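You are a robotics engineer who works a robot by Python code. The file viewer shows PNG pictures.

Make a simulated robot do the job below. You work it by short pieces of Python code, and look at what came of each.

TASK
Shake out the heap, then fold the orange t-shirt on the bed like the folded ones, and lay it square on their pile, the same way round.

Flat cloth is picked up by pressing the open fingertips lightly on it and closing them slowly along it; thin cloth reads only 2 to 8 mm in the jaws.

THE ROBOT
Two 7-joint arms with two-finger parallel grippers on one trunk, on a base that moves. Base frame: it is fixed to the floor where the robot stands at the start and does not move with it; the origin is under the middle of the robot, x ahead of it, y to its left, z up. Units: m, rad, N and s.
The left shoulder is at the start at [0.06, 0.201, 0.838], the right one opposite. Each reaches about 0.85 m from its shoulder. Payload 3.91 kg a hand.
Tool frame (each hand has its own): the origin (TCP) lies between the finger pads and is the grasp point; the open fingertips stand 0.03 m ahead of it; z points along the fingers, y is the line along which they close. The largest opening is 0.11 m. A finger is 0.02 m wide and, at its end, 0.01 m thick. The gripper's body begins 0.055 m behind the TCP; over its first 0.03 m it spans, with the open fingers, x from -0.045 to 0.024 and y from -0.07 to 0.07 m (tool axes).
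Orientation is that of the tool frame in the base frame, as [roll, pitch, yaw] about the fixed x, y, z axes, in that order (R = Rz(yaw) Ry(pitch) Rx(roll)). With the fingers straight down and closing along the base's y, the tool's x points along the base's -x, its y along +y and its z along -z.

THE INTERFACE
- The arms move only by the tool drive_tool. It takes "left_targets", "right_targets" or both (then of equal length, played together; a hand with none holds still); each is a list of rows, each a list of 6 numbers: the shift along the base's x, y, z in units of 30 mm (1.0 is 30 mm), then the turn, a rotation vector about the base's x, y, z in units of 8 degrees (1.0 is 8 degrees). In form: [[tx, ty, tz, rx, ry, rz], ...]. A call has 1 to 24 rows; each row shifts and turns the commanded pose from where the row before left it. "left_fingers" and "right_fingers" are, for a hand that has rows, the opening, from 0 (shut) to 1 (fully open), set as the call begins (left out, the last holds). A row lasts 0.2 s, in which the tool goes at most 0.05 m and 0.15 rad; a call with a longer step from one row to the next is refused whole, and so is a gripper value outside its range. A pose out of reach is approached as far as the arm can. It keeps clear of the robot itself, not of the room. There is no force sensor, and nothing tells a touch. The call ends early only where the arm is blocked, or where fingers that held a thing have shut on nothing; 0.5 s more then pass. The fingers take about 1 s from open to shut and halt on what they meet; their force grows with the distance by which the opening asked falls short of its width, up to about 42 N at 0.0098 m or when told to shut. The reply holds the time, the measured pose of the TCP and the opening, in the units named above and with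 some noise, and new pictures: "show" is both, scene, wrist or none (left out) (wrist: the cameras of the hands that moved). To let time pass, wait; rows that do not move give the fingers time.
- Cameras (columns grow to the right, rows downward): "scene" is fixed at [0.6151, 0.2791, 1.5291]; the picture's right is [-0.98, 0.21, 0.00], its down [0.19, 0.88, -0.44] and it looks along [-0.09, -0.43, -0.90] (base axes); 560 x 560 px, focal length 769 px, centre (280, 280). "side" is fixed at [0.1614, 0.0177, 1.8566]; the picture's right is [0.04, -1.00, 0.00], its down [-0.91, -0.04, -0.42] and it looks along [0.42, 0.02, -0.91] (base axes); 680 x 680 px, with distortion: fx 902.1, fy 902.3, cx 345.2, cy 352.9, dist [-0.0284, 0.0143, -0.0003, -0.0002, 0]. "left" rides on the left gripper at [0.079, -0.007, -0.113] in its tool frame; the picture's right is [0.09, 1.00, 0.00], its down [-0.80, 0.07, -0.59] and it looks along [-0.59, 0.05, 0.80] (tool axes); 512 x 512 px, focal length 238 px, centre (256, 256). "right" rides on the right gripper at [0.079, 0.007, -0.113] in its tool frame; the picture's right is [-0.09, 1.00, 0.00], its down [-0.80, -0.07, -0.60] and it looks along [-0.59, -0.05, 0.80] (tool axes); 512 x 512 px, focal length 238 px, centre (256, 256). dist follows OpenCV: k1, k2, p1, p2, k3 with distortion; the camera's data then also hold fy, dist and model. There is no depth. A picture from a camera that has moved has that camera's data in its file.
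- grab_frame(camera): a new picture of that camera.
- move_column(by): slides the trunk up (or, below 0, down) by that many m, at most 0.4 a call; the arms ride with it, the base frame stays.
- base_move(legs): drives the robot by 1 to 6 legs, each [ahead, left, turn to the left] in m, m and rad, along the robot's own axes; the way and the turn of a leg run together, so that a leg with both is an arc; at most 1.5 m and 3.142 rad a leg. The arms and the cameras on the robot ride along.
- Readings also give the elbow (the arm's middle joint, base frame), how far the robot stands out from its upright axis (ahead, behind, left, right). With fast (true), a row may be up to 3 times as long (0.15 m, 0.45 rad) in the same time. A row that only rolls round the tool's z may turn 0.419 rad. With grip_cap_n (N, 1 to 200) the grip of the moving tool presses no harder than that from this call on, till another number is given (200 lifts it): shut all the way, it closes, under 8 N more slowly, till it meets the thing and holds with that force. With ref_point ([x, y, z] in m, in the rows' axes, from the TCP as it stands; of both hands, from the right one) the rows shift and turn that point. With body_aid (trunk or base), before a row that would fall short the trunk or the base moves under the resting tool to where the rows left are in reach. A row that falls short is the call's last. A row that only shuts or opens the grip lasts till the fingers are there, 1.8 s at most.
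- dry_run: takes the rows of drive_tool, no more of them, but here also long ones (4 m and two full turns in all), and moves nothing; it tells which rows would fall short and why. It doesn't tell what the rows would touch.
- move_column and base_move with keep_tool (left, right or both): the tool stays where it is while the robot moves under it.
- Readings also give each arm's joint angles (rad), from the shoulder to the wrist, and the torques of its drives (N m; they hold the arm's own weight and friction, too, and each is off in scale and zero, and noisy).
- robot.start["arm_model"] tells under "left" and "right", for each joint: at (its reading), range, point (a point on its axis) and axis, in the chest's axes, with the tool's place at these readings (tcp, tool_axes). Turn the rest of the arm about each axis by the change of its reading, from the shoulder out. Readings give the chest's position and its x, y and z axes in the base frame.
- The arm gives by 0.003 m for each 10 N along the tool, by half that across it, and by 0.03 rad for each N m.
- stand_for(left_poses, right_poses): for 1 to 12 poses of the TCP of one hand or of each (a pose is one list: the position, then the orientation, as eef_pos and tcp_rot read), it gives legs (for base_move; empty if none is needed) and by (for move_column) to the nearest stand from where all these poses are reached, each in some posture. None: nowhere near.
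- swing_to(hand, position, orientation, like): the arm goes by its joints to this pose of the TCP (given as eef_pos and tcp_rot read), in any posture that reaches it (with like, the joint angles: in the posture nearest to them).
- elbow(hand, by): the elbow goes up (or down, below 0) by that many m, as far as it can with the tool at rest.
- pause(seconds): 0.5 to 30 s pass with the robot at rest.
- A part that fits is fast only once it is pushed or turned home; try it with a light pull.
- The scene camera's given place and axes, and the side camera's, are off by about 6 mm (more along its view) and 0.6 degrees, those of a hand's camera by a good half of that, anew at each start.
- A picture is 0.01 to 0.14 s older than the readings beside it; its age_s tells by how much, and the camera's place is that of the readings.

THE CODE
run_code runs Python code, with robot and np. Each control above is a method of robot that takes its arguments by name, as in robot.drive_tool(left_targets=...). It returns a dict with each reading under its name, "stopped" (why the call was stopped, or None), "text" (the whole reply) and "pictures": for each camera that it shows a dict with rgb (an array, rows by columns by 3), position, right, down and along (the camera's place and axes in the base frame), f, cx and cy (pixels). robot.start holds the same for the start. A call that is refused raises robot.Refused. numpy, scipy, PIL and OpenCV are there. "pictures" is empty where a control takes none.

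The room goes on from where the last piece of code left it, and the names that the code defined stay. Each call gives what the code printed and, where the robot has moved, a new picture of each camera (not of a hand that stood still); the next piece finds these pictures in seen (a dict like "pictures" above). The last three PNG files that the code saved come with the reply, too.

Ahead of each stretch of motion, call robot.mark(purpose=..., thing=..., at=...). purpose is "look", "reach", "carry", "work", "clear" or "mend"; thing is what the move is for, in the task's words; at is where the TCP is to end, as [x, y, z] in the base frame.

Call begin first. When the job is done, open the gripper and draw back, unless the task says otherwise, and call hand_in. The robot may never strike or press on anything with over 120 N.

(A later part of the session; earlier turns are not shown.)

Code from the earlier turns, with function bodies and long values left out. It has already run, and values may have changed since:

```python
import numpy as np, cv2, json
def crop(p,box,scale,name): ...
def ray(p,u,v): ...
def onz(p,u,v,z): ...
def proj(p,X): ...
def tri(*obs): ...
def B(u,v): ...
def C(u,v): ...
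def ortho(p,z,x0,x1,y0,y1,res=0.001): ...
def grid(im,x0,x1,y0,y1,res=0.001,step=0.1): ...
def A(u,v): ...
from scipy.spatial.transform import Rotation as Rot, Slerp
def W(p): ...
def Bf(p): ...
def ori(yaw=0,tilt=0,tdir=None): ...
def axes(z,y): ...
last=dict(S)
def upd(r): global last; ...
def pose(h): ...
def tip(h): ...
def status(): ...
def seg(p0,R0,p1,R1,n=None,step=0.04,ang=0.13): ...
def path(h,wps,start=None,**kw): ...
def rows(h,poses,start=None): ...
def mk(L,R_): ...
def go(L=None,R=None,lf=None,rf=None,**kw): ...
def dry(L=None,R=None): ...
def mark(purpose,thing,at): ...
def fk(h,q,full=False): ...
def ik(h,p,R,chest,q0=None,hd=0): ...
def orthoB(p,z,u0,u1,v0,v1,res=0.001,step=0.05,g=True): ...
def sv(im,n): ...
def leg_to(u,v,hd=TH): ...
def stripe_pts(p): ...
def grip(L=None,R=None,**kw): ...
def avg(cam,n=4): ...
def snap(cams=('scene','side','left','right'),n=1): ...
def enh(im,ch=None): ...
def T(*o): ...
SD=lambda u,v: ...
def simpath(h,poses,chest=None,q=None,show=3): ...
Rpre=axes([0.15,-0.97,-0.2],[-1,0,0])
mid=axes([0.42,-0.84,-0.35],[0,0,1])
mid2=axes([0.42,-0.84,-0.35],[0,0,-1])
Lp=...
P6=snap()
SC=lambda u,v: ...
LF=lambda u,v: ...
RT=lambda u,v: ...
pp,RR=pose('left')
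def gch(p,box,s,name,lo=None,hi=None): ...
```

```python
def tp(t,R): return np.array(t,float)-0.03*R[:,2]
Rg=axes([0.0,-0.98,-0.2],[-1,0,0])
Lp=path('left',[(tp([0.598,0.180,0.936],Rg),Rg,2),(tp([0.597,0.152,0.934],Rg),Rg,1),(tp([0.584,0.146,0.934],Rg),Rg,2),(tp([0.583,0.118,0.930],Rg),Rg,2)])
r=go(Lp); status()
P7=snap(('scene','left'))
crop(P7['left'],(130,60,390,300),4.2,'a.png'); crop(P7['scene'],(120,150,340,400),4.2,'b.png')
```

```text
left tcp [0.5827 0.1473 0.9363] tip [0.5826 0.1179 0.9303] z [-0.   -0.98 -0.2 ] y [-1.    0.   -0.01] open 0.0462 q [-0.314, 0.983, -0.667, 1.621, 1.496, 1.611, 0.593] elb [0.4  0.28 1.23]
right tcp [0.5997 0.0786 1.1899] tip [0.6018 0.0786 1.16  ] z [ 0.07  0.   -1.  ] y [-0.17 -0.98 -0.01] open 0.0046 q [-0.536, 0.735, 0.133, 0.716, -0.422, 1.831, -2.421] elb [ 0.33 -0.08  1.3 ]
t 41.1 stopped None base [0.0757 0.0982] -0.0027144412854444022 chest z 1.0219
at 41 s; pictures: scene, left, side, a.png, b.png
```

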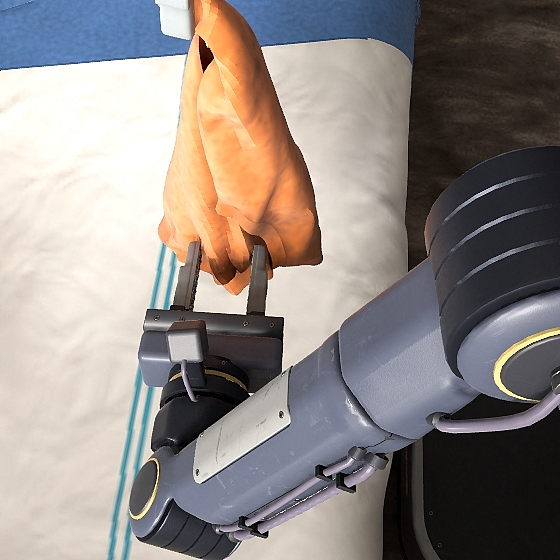

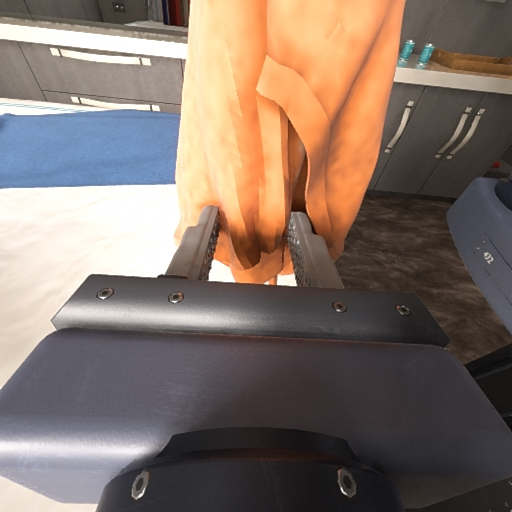

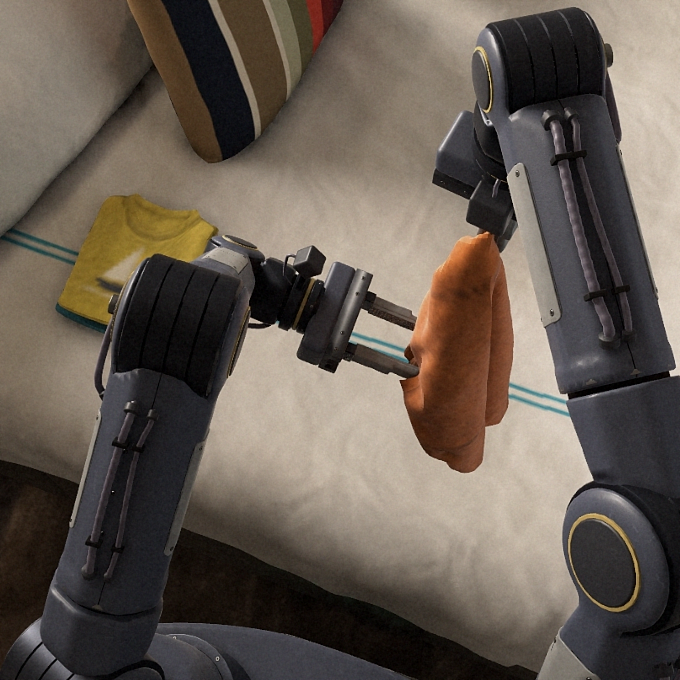

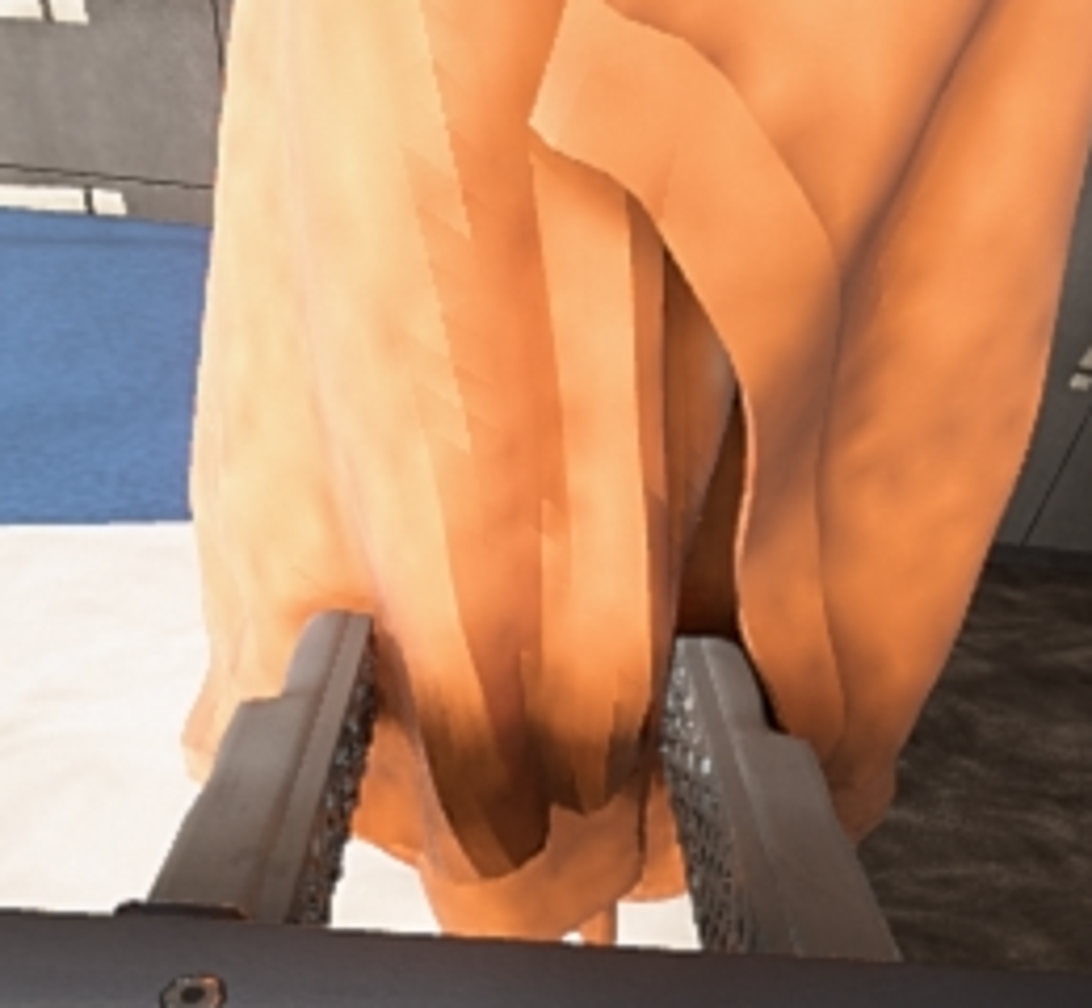

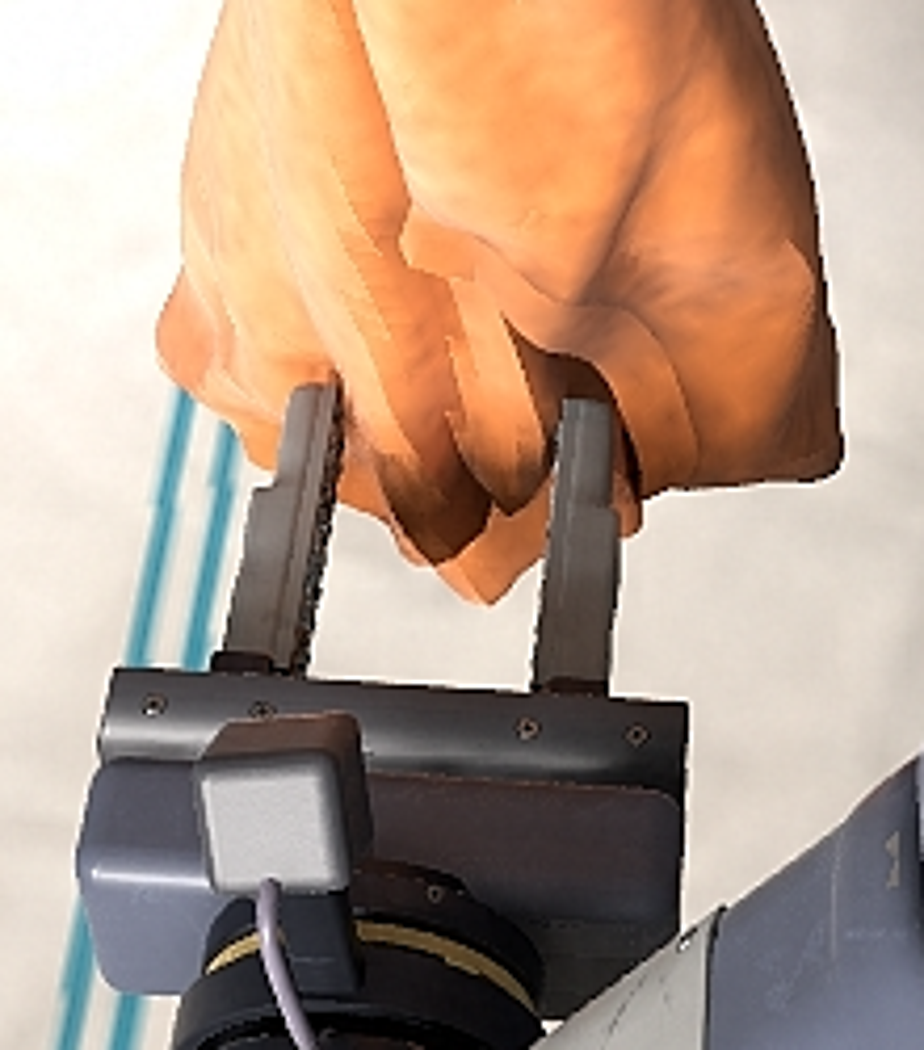

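```python
r=go(path('left',[(tp([0.583,0.113,0.929],Rg),Rg,1)]),lf=0.2)
r=grip(L=0.0); status()
def pin(h,d=0.018):
    p,R=pose(h); return p+d*R[:,2]
def pp_(t,R,d=0.018): return np.array(t,float)-d*R[:,2]
print(pin('left'),pin('right'),np.linalg.norm(pin('left')-pin('right')))
RL1=axes([0.35,-0.8,-0.5],[-0.9,-0.3,-0.1]); 
```

```text
left tcp [0.5833 0.1433 0.9353] tip [0.5833 0.1139 0.9293] z [-0.   -0.98 -0.2 ] y [-1.  0.  0.] open 0.0049 q [-0.328, 0.997, -0.681, 1.616, 1.513, 1.618, 0.602] elb [0.41 0.28 1.23]
right tcp [0.5997 0.0786 1.1899] tip [0.6018 0.0786 1.16  ] z [ 0.07  0.   -1.  ] y [-0.17 -0.98 -0.01] open 0.0046 q [-0.536, 0.733, 0.133, 0.717, -0.422, 1.829, -2.421] elb [ 0.33 -0.08  1.3 ]
t 48.3 stopped None base [0.0757 0.0982] -0.0027144412854444022 chest z 1.0223
[0.5833 0.1256 0.9317] [0.6009 0.0786 1.1719] 0.2454260674517393
at 48 s; pictures: scene, left, side
```

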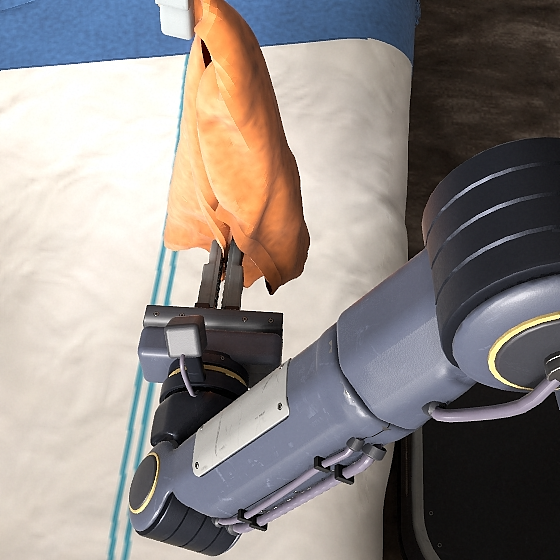

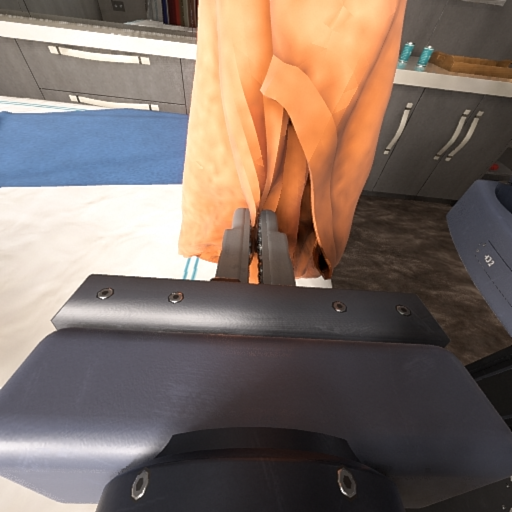

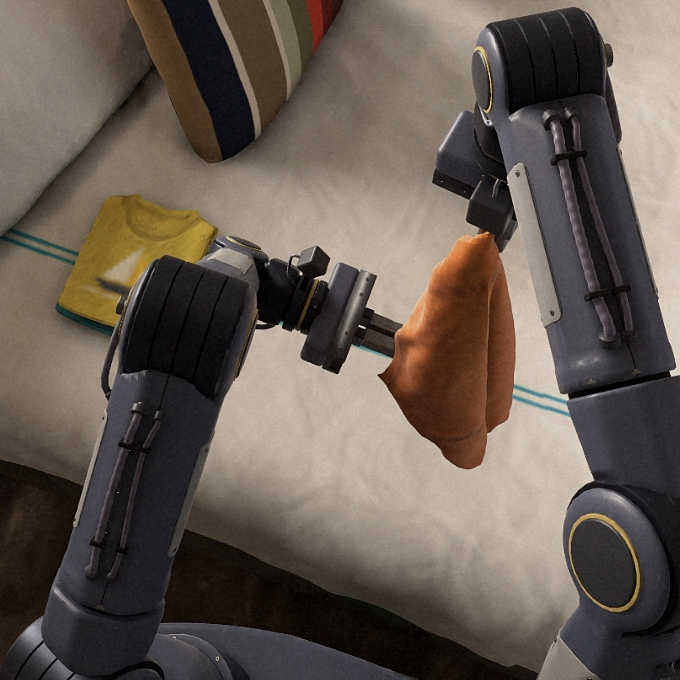

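```python
def caps(h,q,chest):
    p,R,pts=fk(h,q,True); p=p+chest; pts=pts+chest
    cam=p+R@np.array([0.079,0,-0.113])
    return [(pts[1],pts[3],0.06,'up'),(pts[3],pts[5],0.055,'fore'),(pts[5],p-0.10*R[:,2],0.05,'wrist'),
            (p-0.085*R[:,2]-0.045*R[:,1]-0.01*R[:,0],p-0.085*R[:,2]+0.045*R[:,1]-0.01*R[:,0],0.04,'body'),(cam,cam-0.02*R[:,2],0.028,'cam'),(p-0.05*R[:,2],p+0.02*R[:,2],0.018,'fing')]
def sdist(a,b,c,d):
    t=np.linspace(0,1,15)[:,None]; A=a+(b-a)*t; Cc=c+(d-c)*t
    return np.linalg.norm(A[:,None]-Cc[None],axis=2).min()
def sim2(L,R_,chest=None,ql=None,qr=None,show=3):
    if chest is None: chest=Bf(last['chest position'])
    chest=np.array(chest)
    ql=np.array(last['left_joint angles'] if ql is None else ql); qr=np.array(last['right_joint angles'] if qr is None else qr)
    n=max(len(L or []),len(R_ or []))
    for i in range(n):
        el=er=0
        if L and i<len(L): ql,el=ik('left',*L[i],chest,ql)
        if R_ and i<len(R_): qr,er=ik('right',*R_[i],chest,qr)
        cl,cr=caps('left',ql,chest),caps('right',qr,chest)
        m=min((sdist(a[0],a[1],b[0],b[1])-a[2]-b[2],a[3],b[3]) for a in cl for b in cr)
        low=min((min(a[0][2],a[1][2])-a[2],a[3]) for a in cl[:5]+cr[:5])
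        if i%show==show-1 or i==n-1 or max(el,er)>0.003 or m[0]<0.02:
            print(i,'L',ql.round(1),round(el,3),'R',qr.round(1),round(er,3),'gap %.3f %s %s'%m,'low %.3f %s'%low)
    return ql,qr
RLh=axes([0.45,-0.42,-0.79],[0.2,0.9,-0.37]); RRh=ori(200,8,0)
Rm=Slerp([0,1],Rot.from_matrix([pose('left')[1],RLh]))(0.5).as_matrix(); print(Rm)
Lp=path('left',[(pp_([0.69,0.11,0.99],Rm),Rm,8),(pp_([0.745,0.04,1.13],RLh),RLh,8)])
Rp=path('right',[(pp_([0.555,0.04,1.17],ori(185,6,0)),ori(185,6,0),8),(pp_([0.495,0.0,1.15],RRh),RRh,8)])
print([round(np.linalg.norm(a[0]+0.018*a[1][:,2]-b[0]-0.018*b[1][:,2]),3) for a,b in zip(Lp,Rp)])
sim2(Lp,Rp); dry(Lp,Rp)
```

```text
[[-0.805  -0.593   0.0189]
 [-0.4153  0.5405 -0.7317]
 [ 0.4236 -0.5969 -0.6814]]
[np.float64(0.238), np.float64(0.232), np.float64(0.228), np.float64(0.226), np.float64(0.225), np.float64(0.227), np.float64(0.23), np.float64(0.236), np.float64(0.229), np.float64(0.225), np.float64(0.223), np.float64(0.224), np.float64(0.228), np.float64(0.234), np.float64(0.243), np.float64(0.254)]
2 L [-0.4  1.  -0.8  1.4  1.4  1.6  0.5] 0.0 R [-0.5  0.6  0.2  0.9 -0.4  1.8 -2.5] 0.0 gap 0.123 fore body low 0.932 body
5 L [-0.5  1.  -0.8  1.2  1.3  1.5  0.4] 0.0 R [-0.5  0.6  0.2  1.  -0.4  1.7 -2.6] 0.0 gap 0.097 fore body low 0.963 up
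8 L [-0.6  1.  -0.9  1.   1.2  1.4  0.3] 0.0 R [-0.5  0.5  0.2  1.1 -0.4  1.7 -2.7] 0.0 gap 0.071 fore body low 0.962 up
11 L [-0.7  1.  -1.   0.9  1.   1.3  0.2] 0.0 R [-0.4  0.4  0.2  1.3 -0.4  1.6 -2.7] 0.0 gap 0.041 fore body low 0.962 up
14 L [-0.8  1.  -1.   0.8  0.9  1.2  0. ] 0.0 R [-0.4  0.3  0.2  1.4 -0.4  1.6 -2.8] 0.0 gap 0.026 fore body low 0.962 up
15 L [-0.8  1.  -1.1  0.8  0.9  1.2 -0. ] 0.0 R [-0.4  0.2  0.2  1.4 -0.4  1.6 -2.9] 0.0 gap 0.024 fore body low 0.962 up
every row is in reach
at 48 s; pictures: scene, side
```

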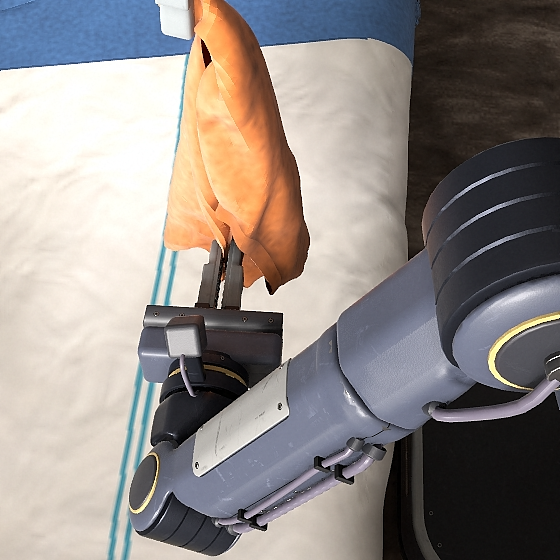

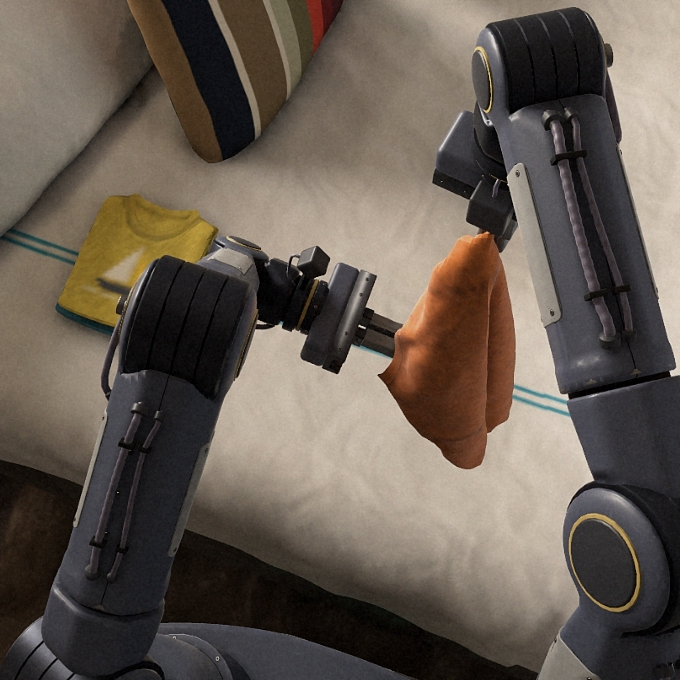

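```python
RLh=axes([0.42,-0.5,-0.76],[0.1,0.87,-0.45]); RRh=ori(200,8,0)
Rm=Slerp([0,1],Rot.from_matrix([pose('left')[1],RLh]))(0.5).as_matrix()
Lp=path('left',[(pp_([0.68,0.125,0.99],Rm),Rm,8),(pp_([0.735,0.065,1.13],RLh),RLh,8)])
Rp=path('right',[(pp_([0.56,0.02,1.17],ori(185,6,0)),ori(185,6,0),8),(pp_([0.505,-0.045,1.15],RRh),RRh,8)])
sim2(Lp,Rp,show=8); d=dry(Lp,Rp)
if 'every row' in d['text']:
    mark('work','orange t-shirt (spread it between both hands)',[0.735,0.065,1.14])
    r=go(Lp,Rp); status(); print(np.linalg.norm(pin('left')-pin('right')))
```

```text
7 L [-0.5  1.  -0.9  1.2  1.2  1.5  0.3] 0.0 R [-0.4  0.5  0.2  1.1 -0.4  1.7 -2.7] 0.0 gap 0.117 fore body low 0.962 up
15 L [-0.8  0.9 -1.   0.9  1.   1.2 -0.1] 0.0 R [-0.2  0.2  0.3  1.4 -0.4  1.6 -3. ] 0.0 gap 0.097 fore body low 0.962 up
every row is in reach
left tcp [0.7271 0.0708 1.1444] tip [0.7396 0.0556 1.1217] z [ 0.42 -0.51 -0.76] y [ 0.13  0.86 -0.5 ] open 0.0049 q [-0.791, 0.939, -1.035, 0.88, 0.976, 1.183, -0.065] elb [0.33 0.19 1.28]
right tcp [ 0.5028 -0.0458  1.1684] tip [ 0.5073 -0.0457  1.1387] z [ 0.15  0.   -0.99] y [ 0.34 -0.94  0.05] open 0.0046 q [-0.307, 0.195, 0.206, 1.45, -0.415, 1.541, -2.988] elb [ 0.2  -0.2   1.34]
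t 52.0 stopped None base [0.0757 0.0982] -0.0027144412854444022 chest z 1.022
0.2538597967221119
at 52 s; pictures: scene, right, left, side
```

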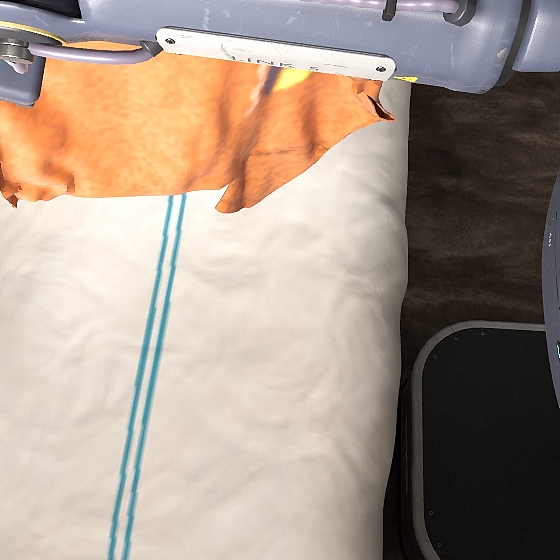

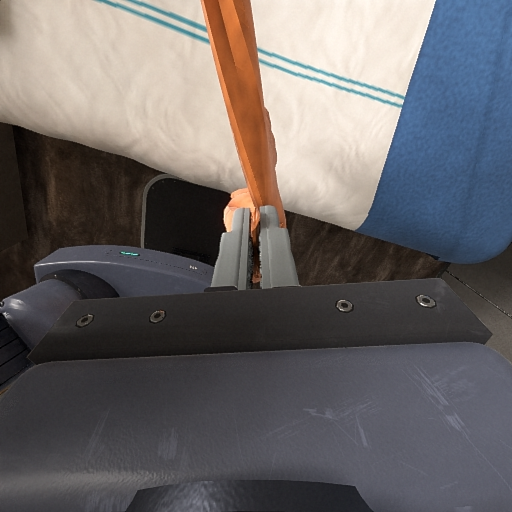

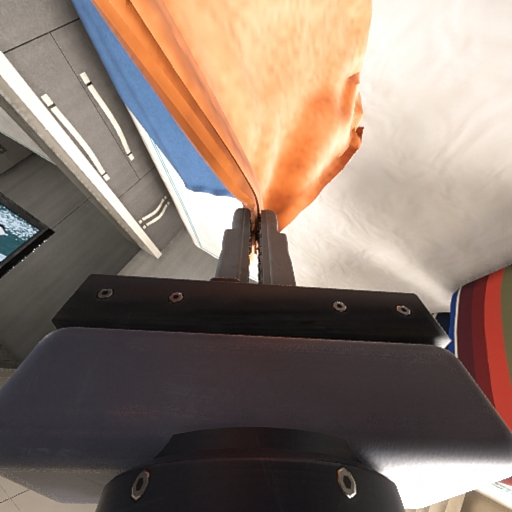

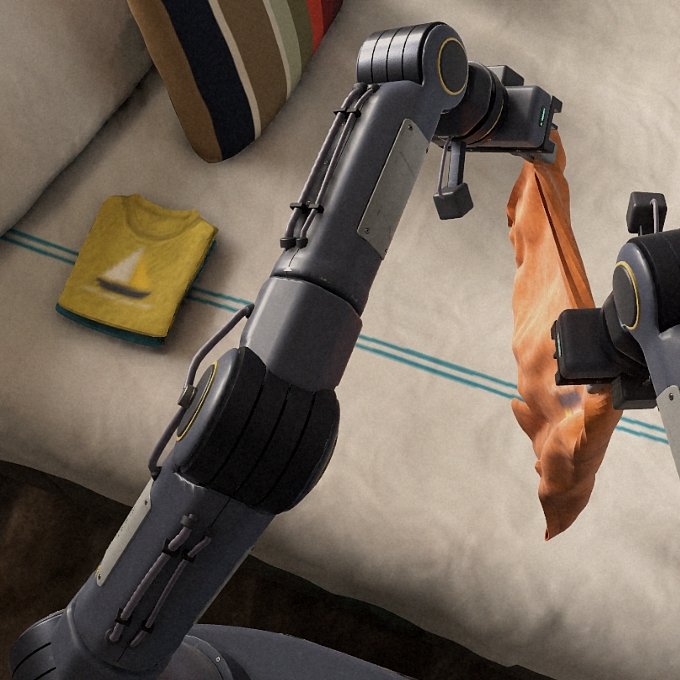

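```python
P8=snap()
crop(P8['side'],(480,110,680,560),2.6,'a.png'); crop(P8['scene'],(0,20,420,240),2.6,'b.png')
s_,d_=P8['scene'],P8['side']
print('sleeve',T((s_,222,213),(d_,513,401)),'neck',T((s_,394,120),(d_,548,541)),'hem',T((s_,14,207),(P8['left'],362,128)))
print(last['left_joint torques'],last['right_joint torques'])
```

```text
sleeve (array([0.611, 0.   , 0.802]), array([0.006, 0.006])) neck (array([ 0.431, -0.072,  0.885]), array([0.003, 0.003])) hem (array([0.798, 0.065, 0.893]), array([0.002, 0.002]))
[-2.36, -15.21, -2.92, -6.3, 0.22, -1.29, 0.02] [-2.77, -11.4, 1.75, -7.76, -0.07, 0.88, -0.13]
at 54 s; pictures: a.png, b.png
```

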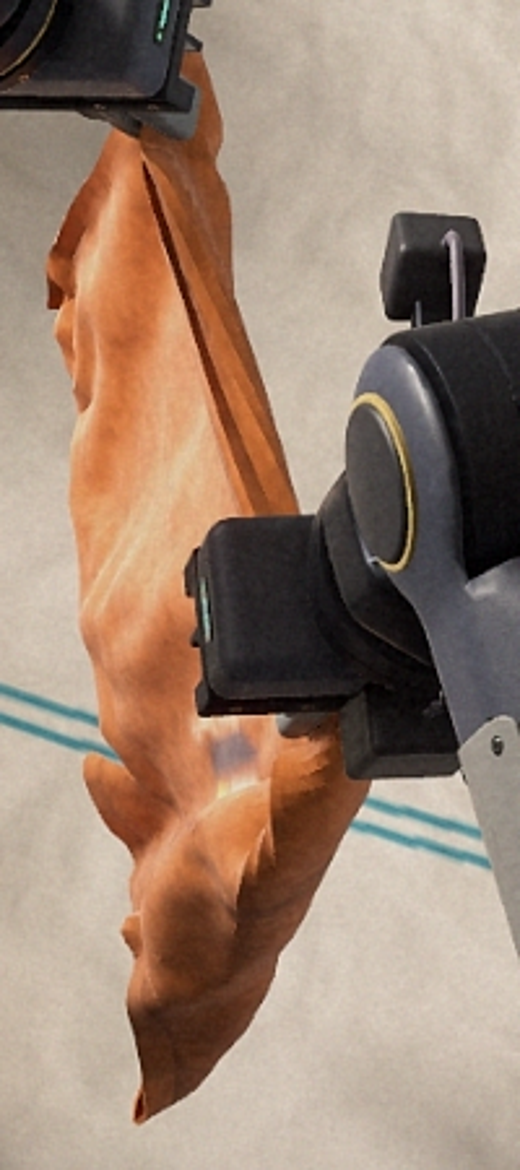

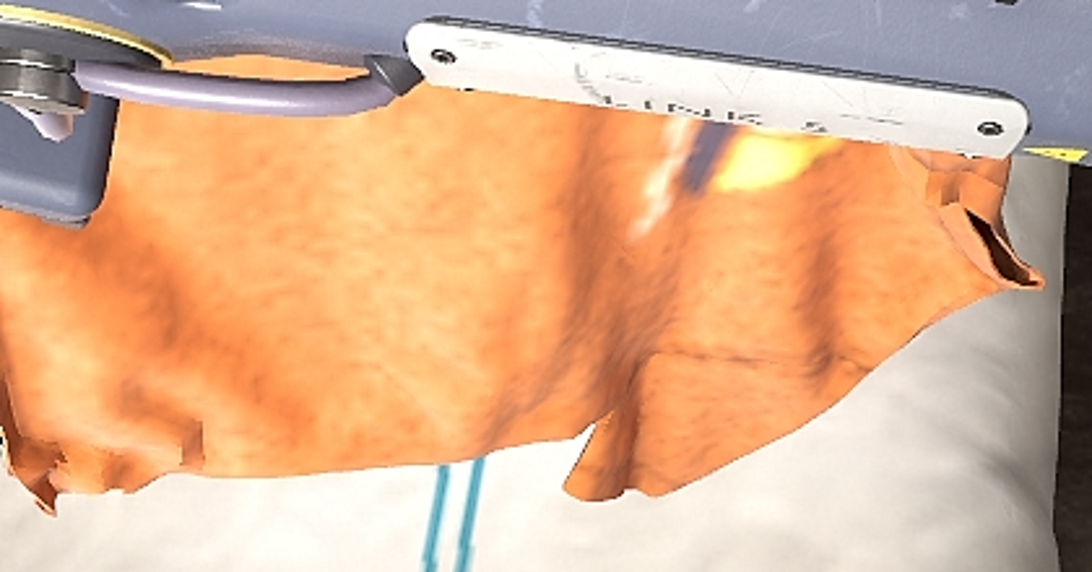

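```python
RL1=axes([0.55,-0.48,-0.68],[0.1,0.87,-0.5]); RL2=axes([0.45,-0.45,-0.77],[0.05,0.87,-0.48])
RR1=ori(185,8,0); RR2=ori(222,24,65); RR3=ori(232,26,70)
Lp=path('left',[(pp_([0.785,-0.11,0.975],RL1),RL1,7),(pp_([0.79,-0.02,0.925],RL1),RL1,3),(pp_([0.808,0.25,0.688],RL2),RL2,11),(pp_([0.808,0.255,0.681],RL2),RL2,3)])
Rp=path('right',[(pp_([0.548,-0.12,1.04],RR1),RR1,7),(pp_([0.553,-0.025,0.99],ori(195,12,30)),ori(195,12,30),3),(pp_([0.572,0.25,0.75],RR2),RR2,11),(pp_([0.572,0.318,0.683],RR3),RR3,3)])
print(np.array([round(np.linalg.norm(a[0]+0.018*a[1][:,2]-b[0]-0.018*b[1][:,2]),3) for a,b in zip(Lp,Rp)]))
sim2(Lp,Rp,show=3); d=dry(Lp,Rp)
```

```text
[0.25  0.247 0.245 0.244 0.243 0.244 0.246 0.246 0.246 0.246 0.246 0.245
 0.245 0.245 0.245 0.245 0.244 0.244 0.244 0.244 0.244 0.241 0.241 0.244]
2 L [-0.8  1.1 -1.   0.9  1.   1.  -0. ] 0.0 R [-0.2  0.2  0.2  1.5 -0.4  1.4 -3. ] 0.0 gap 0.065 fore body low 0.962 up
5 L [-0.8  1.3 -1.   0.7  1.1  0.8  0.1] 0.0 R [-0.1  0.2  0.1  1.6 -0.4  1.3 -2.9] 0.0 gap 0.030 fore body low 0.962 up
6 L [-0.8  1.4 -1.   0.7  1.1  0.7  0.2] 0.0 R [-0.1  0.3  0.1  1.6 -0.4  1.2 -2.9] 0.0 gap 0.019 fore body low 0.962 up
7 L [-0.8  1.4 -0.9  0.8  1.1  0.7  0. ] 0.0 R [-0.1  0.3  0.2  1.7 -0.4  1.1 -2.9] 0.0 gap 0.016 fore body low 0.962 up
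8 L [-0.8  1.3 -0.9  0.9  1.2  0.6 -0.1] 0.0 R [-0.1  0.3  0.2  1.7 -0.4  1.1 -2.9] 0.0 gap 0.015 fore body low 0.954 body
9 L [-0.7  1.3 -0.8  1.   1.2  0.6 -0.3] 0.0 R [-0.1  0.4  0.2  1.7 -0.4  1.  -2.9] 0.0 gap 0.016 fore body low 0.937 body
10 L [-0.7  1.3 -0.8  1.   1.3  0.6 -0.4] 0.0 R [-0.2  0.4  0.2  1.8 -0.5  0.9 -2.9] 0.0 gap 0.019 fore body low 0.917 body
11 L [-0.6  1.3 -0.7  1.1  1.3  0.6 -0.5] 0.0 R [-0.2  0.5  0.2  1.8 -0.5  0.8 -2.8] 0.0 gap 0.024 fore body low 0.896 body
14 L [-0.4  1.3 -0.7  1.1  1.4  0.6 -0.7] 0.0 R [-0.3  0.7  0.2  1.8 -0.6  0.6 -2.8] 0.0 gap 0.019 fore cam low 0.834 body
15 L [-0.4  1.3 -0.7  1.1  1.4  0.6 -0.8] 0.0 R [-0.3  0.8  0.2  1.7 -0.6  0.6 -2.8] 0.0 gap 0.016 fore cam low 0.813 body
16 L [-0.3  1.3 -0.7  1.   1.4  0.6 -0.8] 0.0 R [-0.3  0.9  0.2  1.7 -0.6  0.5 -2.8] 0.0 gap 0.013 fore cam low 0.793 body
17 L [-0.3  1.4 -0.7  1.   1.4  0.7 -0.8] 0.0 R [-0.3  1.   0.2  1.7 -0.6  0.5 -2.8] 0.0 gap 0.010 fore cam low 0.772 body
18 L [-0.2  1.4 -0.7  1.   1.4  0.7 -0.9] 0.0 R [-0.4  1.   0.2  1.6 -0.6  0.4 -2.8] 0.0 gap 0.008 fore cam low 0.751 body
19 L [-0.1  1.4 -0.7  0.9  1.4  0.7 -0.9] 0.0 R [-0.4  1.1  0.2  1.5 -0.7  0.4 -2.8] 0.0 gap 0.006 fore cam low 0.731 body
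20 L [-0.1  1.5 -0.7  0.8  1.4  0.8 -0.9] 0.0 R [-0.4  1.2  0.2  1.5 -0.7  0.4 -2.8] 0.0 gap 0.003 fore cam low 0.710 body
21 L [-0.1  1.5 -0.7  0.8  1.4  0.8 -0.9] 0.0 R [-0.4  1.3  0.2  1.4 -0.7  0.4 -2.9] 0.0 gap -0.007 fore cam low 0.708 body
22 L [-0.1  1.5 -0.7  0.8  1.4  0.8 -0.9] 0.0 R [-0.4  1.4  0.2  1.3 -0.7  0.4 -2.9] 0.0 gap -0.011 fore cam low 0.705 body
23 L [-0.1  1.5 -0.7  0.8  1.4  0.8 -0.9] 0.0 R [-0.4  1.5  0.3  1.2 -0.7  0.4 -3. ] 0.0 gap -0.005 fore cam low 0.703 body
every row is in reach
at 54 s; pictures: scene, side
```

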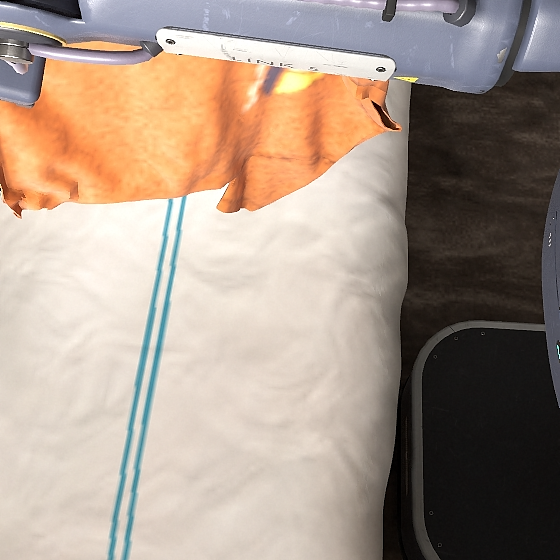

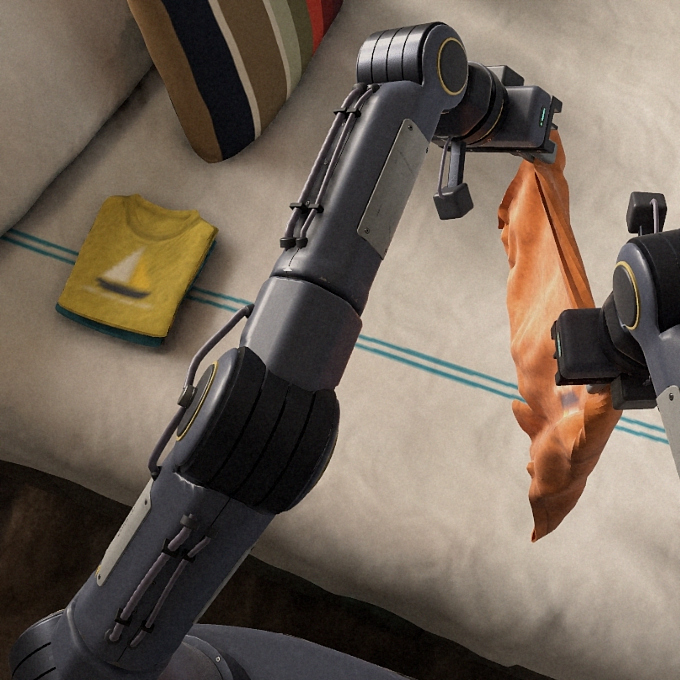

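```python
def lean(du,dv,yaw=0):
    """hand with given yaw; fingers leaning so that their direction has the components du,dv"""
    s=np.hypot(du,dv); return ori(yaw,np.degrees(np.arcsin(s)),np.degrees(np.arctan2(dv,du)))
def gap(Lp_,Rp_,ql,qr,chest):
    ql,el=ik('left',*Lp_,chest,ql); qr,er=ik('right',*Rp_,chest,qr)
    cl,cr=caps('left',ql,chest),caps('right',qr,chest)
    return min((round(sdist(a[0],a[1],b[0],b[1])-a[2]-b[2],3),a[3],b[3]) for a in cl for b in cr),round(el,3),round(er,3)
ch=Bf(last['chest position'])
for l in [(0.45,-0.45),(0.4,-0.6),(0.45,-0.62)]:
  for rr in [(0.15,0.4,232),(0.1,0.1,225),(0.35,0.1,225),(0.0,0.3,225),(0.4,0.35,225),(0.3,0.55,225),(0.2,0.2,200)]:
    RL_=lean(*l); RR_=lean(*rr)
    print(l,rr,gap((pp_([0.808,0.255,0.681],RL_),RL_),(pp_([0.568,0.30,0.683],RR_),RR_),[-0.1,1.5,-0.7,0.8,1.4,0.8,-0.9],[-0.4,1.5,0.3,1.2,-0.7,0.4,-2.9],ch),
      gap((pp_([0.80,0.1,0.82],RL_),RL_),(pp_([0.56,0.085,0.88],RR_),RR_),[-0.4,1.3,-0.7,1.1,1.4,0.6,-0.7],[-0.3,0.7,0.2,1.8,-0.6,0.6,-2.8],ch))
print(RLh,lean(0.42,-0.5))
```

```text
(0.45, -0.45) (0.15, 0.4, 232) ((np.float64(0.003), 'fore', 'cam'), np.float64(0.0), np.float64(0.0)) ((np.float64(0.027), 'fore', 'cam'), np.float64(0.0), np.float64(0.0))
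(0.45, -0.45) (0.1, 0.1, 225) ((np.float64(-0.033), 'fore', 'fore'), np.float64(0.0), np.float64(0.0)) ((np.float64(-0.012), 'fore', 'cam'), np.float64(0.0), np.float64(0.0))
(0.45, -0.45) (0.35, 0.1, 225) ((np.float64(-0.018), 'up', 'fore'), np.float64(0.0), np.float64(0.0)) ((np.float64(-0.009), 'fore', 'cam'), np.float64(0.0), np.float64(0.0))
(0.45, -0.45) (0.0, 0.3, 225) ((np.float64(-0.014), 'fore', 'cam'), np.float64(0.0), np.float64(0.0)) ((np.float64(0.016), 'fore', 'cam'), np.float64(0.0), np.float64(0.0))
(0.45, -0.45) (0.4, 0.35, 225) ((np.float64(0.006), 'up', 'fore'), np.float64(0.0), np.float64(0.0)) ((np.float64(0.03), 'fore', 'cam'), np.float64(0.0), np.float64(0.0))
(0.45, -0.45) (0.3, 0.55, 225) ((np.float64(0.034), 'fore', 'cam'), np.float64(0.0), np.float64(0.0)) ((np.float64(0.061), 'fore', 'cam'), np.float64(0.0), np.float64(0.0))
(0.45, -0.45) (0.2, 0.2, 200) ((np.float64(-0.007), 'fore', 'fore'), np.float64(0.0), np.float64(0.0)) ((np.float64(0.031), 'fore', 'cam'), np.float64(0.0), np.float64(0.0))
(0.4, -0.6) (0.15, 0.4, 232) ((np.float64(0.008), 'fore', 'cam'), np.float64(0.0), np.float64(0.0)) ((np.float64(0.059), 'fore', 'cam'), np.float64(0.0), np.float64(0.0))
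(0.4, -0.6) (0.1, 0.1, 225) ((np.float64(-0.027), 'fore', 'fore'), np.float64(0.0), np.float64(0.0)) ((np.float64(0.02), 'fore', 'cam'), np.float64(0.0), np.float64(0.0))
(0.4, -0.6) (0.35, 0.1, 225) ((np.float64(-0.011), 'up', 'fore'), np.float64(0.0), np.float64(0.0)) ((np.float64(0.022), 'fore', 'cam'), np.float64(0.0), np.float64(0.0))
(0.4, -0.6) (0.0, 0.3, 225) ((np.float64(-0.004), 'fore', 'cam'), np.float64(0.0), np.float64(0.0)) ((np.float64(0.048), 'fore', 'cam'), np.float64(0.0), np.float64(0.0))
(0.4, -0.6) (0.4, 0.35, 225) ((np.float64(0.02), 'fore', 'cam'), np.float64(0.0), np.float64(0.0)) ((np.float64(0.061), 'fore', 'cam'), np.float64(0.0), np.float64(0.0))
(0.4, -0.6) (0.3, 0.55, 225) ((np.float64(0.043), 'fore', 'cam'), np.float64(0.0), np.float64(0.0)) ((np.float64(0.093), 'fore', 'cam'), np.float64(0.0), np.float64(0.0))
(0.4, -0.6) (0.2, 0.2, 200) ((np.float64(-0.001), 'fore', 'fore'), np.float64(0.0), np.float64(0.0)) ((np.float64(0.062), 'fore', 'body'), np.float64(0.0), np.float64(0.0))
(0.45, -0.62) (0.15, 0.4, 232) ((np.float64(0.007), 'fore', 'cam'), np.float64(0.0), np.float64(0.0)) ((np.float64(0.064), 'fore', 'cam'), np.float64(0.0), np.float64(0.0))
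(0.45, -0.62) (0.1, 0.1, 225) ((np.float64(-0.024), 'fore', 'cam'), np.float64(0.0), np.float64(0.0)) ((np.float64(0.026), 'fore', 'cam'), np.float64(0.0), np.float64(0.0))
(0.45, -0.62) (0.35, 0.1, 225) ((np.float64(-0.007), 'fore', 'cam'), np.float64(0.0), np.float64(0.0)) ((np.float64(0.028), 'fore', 'cam'), np.float64(0.0), np.float64(0.0))
(0.45, -0.62) (0.0, 0.3, 225) ((np.float64(-0.006), 'fore', 'cam'), np.float64(0.0), np.float64(0.0)) ((np.float64(0.054), 'fore', 'cam'), np.float64(0.0), np.float64(0.0))
(0.45, -0.62) (0.4, 0.35, 225) ((np.float64(0.018), 'fore', 'cam'), np.float64(0.0), np.float64(0.0)) ((np.float64(0.067), 'fore', 'cam'), np.float64(0.0), np.float64(0.0))
(0.45, -0.62) (0.3, 0.55, 225) ((np.float64(0.042), 'fore', 'cam'), np.float64(0.0), np.float64(0.0)) ((np.float64(0.092), 'cam', 'fing'), np.float64(0.0), np.float64(0.0))
(0.45, -0.62) (0.2, 0.2, 200) ((np.float64(0.003), 'fore', 'fore'), np.float64(0.0), np.float64(0.0)) ((np.float64(0.066), 'fore', 'body'), np.float64(0.0), np.float64(0.0))
[[-0.8995  0.1234  0.4192]
 [-0.1147  0.859  -0.499 ]
 [-0.4216 -0.4969 -0.7585]] [[-0.8996  0.1195  0.42  ]
 [-0.1195  0.8577 -0.5   ]
 [-0.42   -0.5    -0.7574]]
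at 54 s; pictures: none, as the robot has not moved
```

```python
RL1=lean(0.52,-0.55); RL2=lean(0.42,-0.58)
RR1=lean(0.18,0.12,186); RR1b=lean(0.22,0.28,196); RR2=lean(0.28,0.52,216); RR3=lean(0.28,0.55,225)
Lp=path('left',[(pp_([0.785,-0.095,0.985],RL1),RL1,7),(pp_([0.79,-0.005,0.935],RL1),RL1,3),(pp_([0.808,0.25,0.705],RL2),RL2,10),(pp_([0.808,0.262,0.69],RL2),RL2,3)])
Rp=path('right',[(pp_([0.548,-0.135,1.045],RR1),RR1,7),(pp_([0.553,-0.04,0.995],RR1b),RR1b,3),(pp_([0.566,0.225,0.755],RR2),RR2,10),(pp_([0.563,0.295,0.683],RR3),RR3,3)])
print(np.array([round(np.linalg.norm(a[0]+0.018*a[1][:,2]-b[0]-0.018*b[1][:,2]),3) for a,b in zip(Lp,Rp)]))
sim2(Lp,Rp,show=3); d=dry(Lp,Rp)
if 'every row' in d['text']:
    mark('work','orange t-shirt (lay it flat, face down)',[0.80,0.27,0.70])
    r=go(Lp[:15],Rp[:15]); status()
```

```text
[0.252 0.25  0.248 0.247 0.247 0.247 0.248 0.247 0.247 0.247 0.247 0.247
 0.247 0.247 0.247 0.247 0.248 0.248 0.248 0.248 0.245 0.245 0.247]
2 L [-0.8  1.1 -1.   0.9  1.1  1.  -0.1] 0.0 R [ 0.1  0.2  0.5  1.6 -0.4  1.4 -3. ] 0.0 gap 0.088 fore body low 0.962 up
5 L [-0.8  1.3 -0.9  0.8  1.1  0.8 -0.1] 0.0 R [ 0.4  0.2  0.6  1.6 -0.4  1.2 -3. ] 0.0 gap 0.077 fore body low 0.962 up
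8 L [-0.7  1.3 -0.8  0.9  1.3  0.7 -0.3] 0.0 R [ 0.4  0.3  0.7  1.7 -0.4  1.  -3. ] 0.0 gap 0.074 fore body low 0.959 body
11 L [-0.5  1.2 -0.7  1.1  1.4  0.7 -0.6] 0.0 R [ 0.3  0.5  0.7  1.9 -0.6  0.7 -2.8] 0.0 gap 0.082 fore body low 0.897 body
14 L [-0.4  1.3 -0.6  1.1  1.4  0.7 -0.9] 0.0 R [ 0.1  0.7  0.5  1.9 -0.8  0.4 -2.7] 0.0 gap 0.092 fore cam low 0.829 body
17 L [-0.1  1.4 -0.6  0.9  1.4  0.8 -0.9] 0.0 R [-0.2  1.   0.2  1.8 -0.9  0.1 -2.5] 0.0 gap 0.084 fore cam low 0.761 body
20 L [ 0.   1.5 -0.7  0.7  1.4  0.9 -0.9] 0.0 R [-0.5  1.2 -0.   1.6 -0.9 -0.1 -2.5] 0.0 gap 0.067 fore cam low 0.710 body
22 L [ 0.   1.5 -0.7  0.7  1.4  0.9 -0.9] 0.0 R [-0.6  1.4 -0.1  1.5 -0.9 -0.2 -2.5] 0.0 gap 0.055 fore cam low 0.700 body
every row is in reach
left tcp [0.791 0.135 0.831] tip [0.8052 0.1181 0.8106] z [ 0.47 -0.56 -0.68] y [ 0.16  0.81 -0.56] open 0.0049 q [-0.349, 1.267, -0.63, 1.068, 1.421, 0.724, -0.862] elb [0.44 0.23 1.16]
right tcp [0.5547 0.0852 0.8918] tip [0.5623 0.097  0.8653] z [ 0.25  0.39 -0.88] y [ 0.47 -0.85 -0.25] open 0.0046 q [0.031, 0.7, 0.449, 1.887, -0.745, 0.433, -2.698] elb [ 0.35 -0.2   1.26]
t 58.0 stopped None base [0.0758 0.0982] -0.0027144412854444022 chest z 1.0222
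at 58 s; pictures: scene, right, left, side
```

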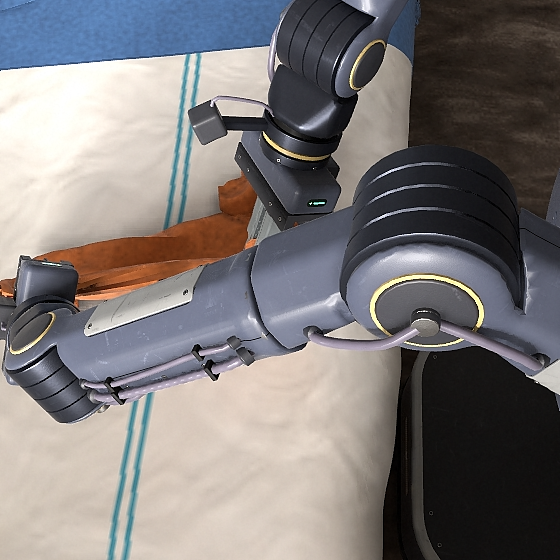

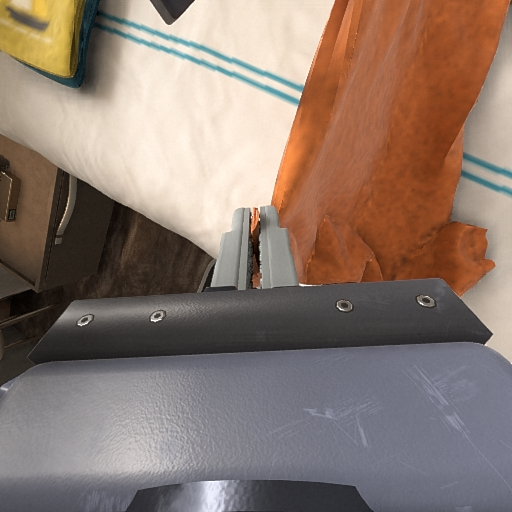

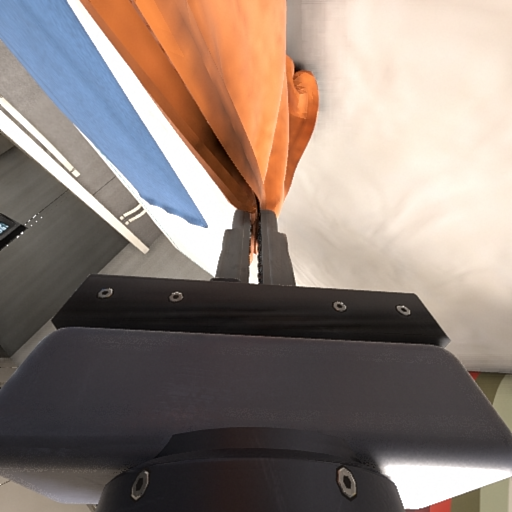

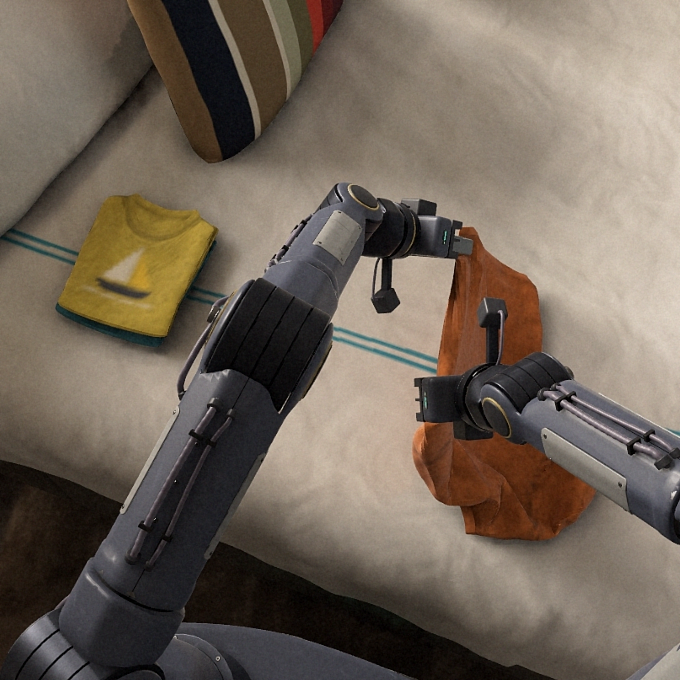

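```python
d=dry(Lp[15:],Rp[15:])
if 'every row' in d['text']:
    r=go(Lp[15:],Rp[15:]); status()
```

```text
every row is in reach
left tcp [0.8002 0.2733 0.7027] tip [0.8129 0.2559 0.6818] z [ 0.42 -0.58 -0.7 ] y [ 0.14  0.8  -0.58] open 0.0049 q [0.037, 1.508, -0.63, 0.733, 1.384, 0.908, -0.955] elb [0.47 0.32 1.04]
right tcp [0.5577 0.2865 0.6964] tip [0.5662 0.3031 0.6729] z [ 0.28  0.55 -0.78] y [ 0.74 -0.65 -0.19] open 0.0046 q [-0.592, 1.414, -0.112, 1.473, -0.874, -0.209, -2.491] elb [0.41 0.06 1.14]
t 61.4 stopped None base [0.0757 0.0982] -0.0027144412854444022 chest z 1.0218
at 61 s; pictures: scene, right, left, side
```

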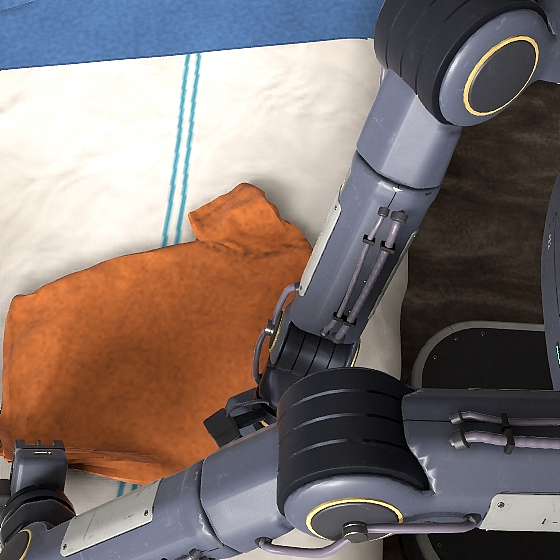

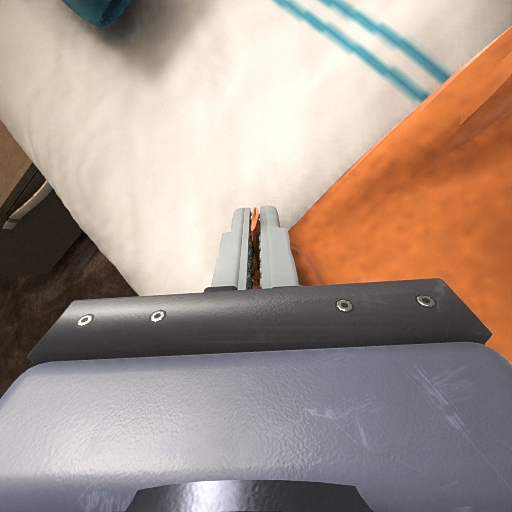

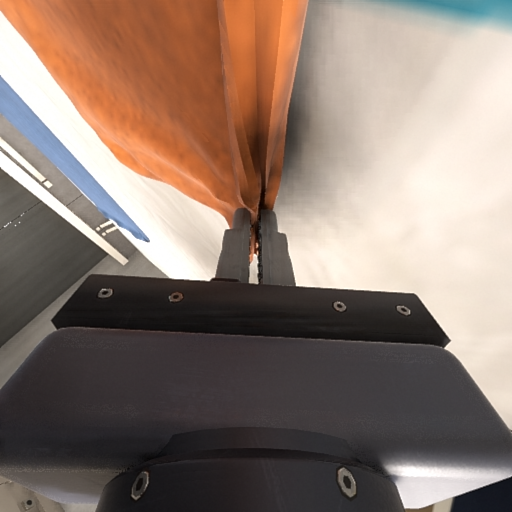

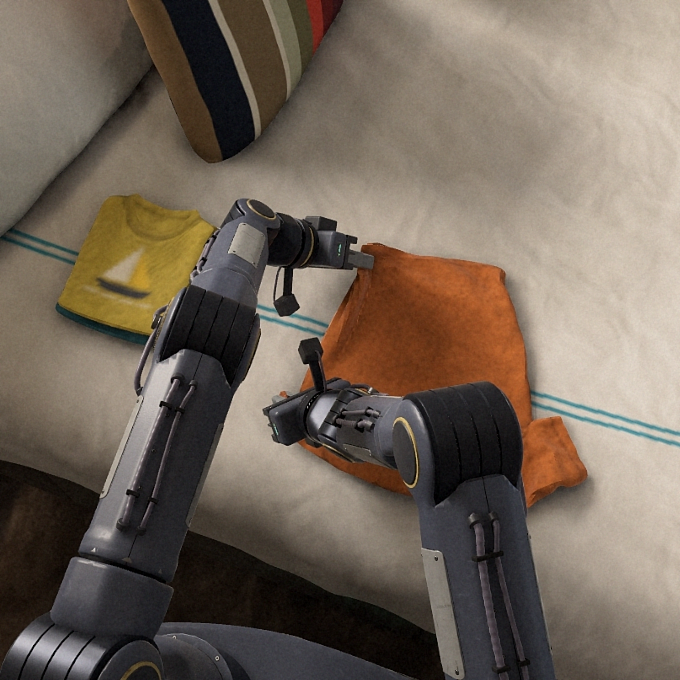

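```python
P9=snap()
bx=(0.38,0.92,-0.18,0.42)
a=orthoB(P9['side'],0.668,*bx,res=0.0006); b=orthoB(P9['scene'],0.668,*bx,res=0.0006)
sv(a,'a.png'); sv(b,'b.png')
print(pin('left'),pin('right'))
```

```text
[0.8078 0.2629 0.6902] [0.5628 0.2965 0.6823]
at 62 s; pictures: a.png, b.png
```

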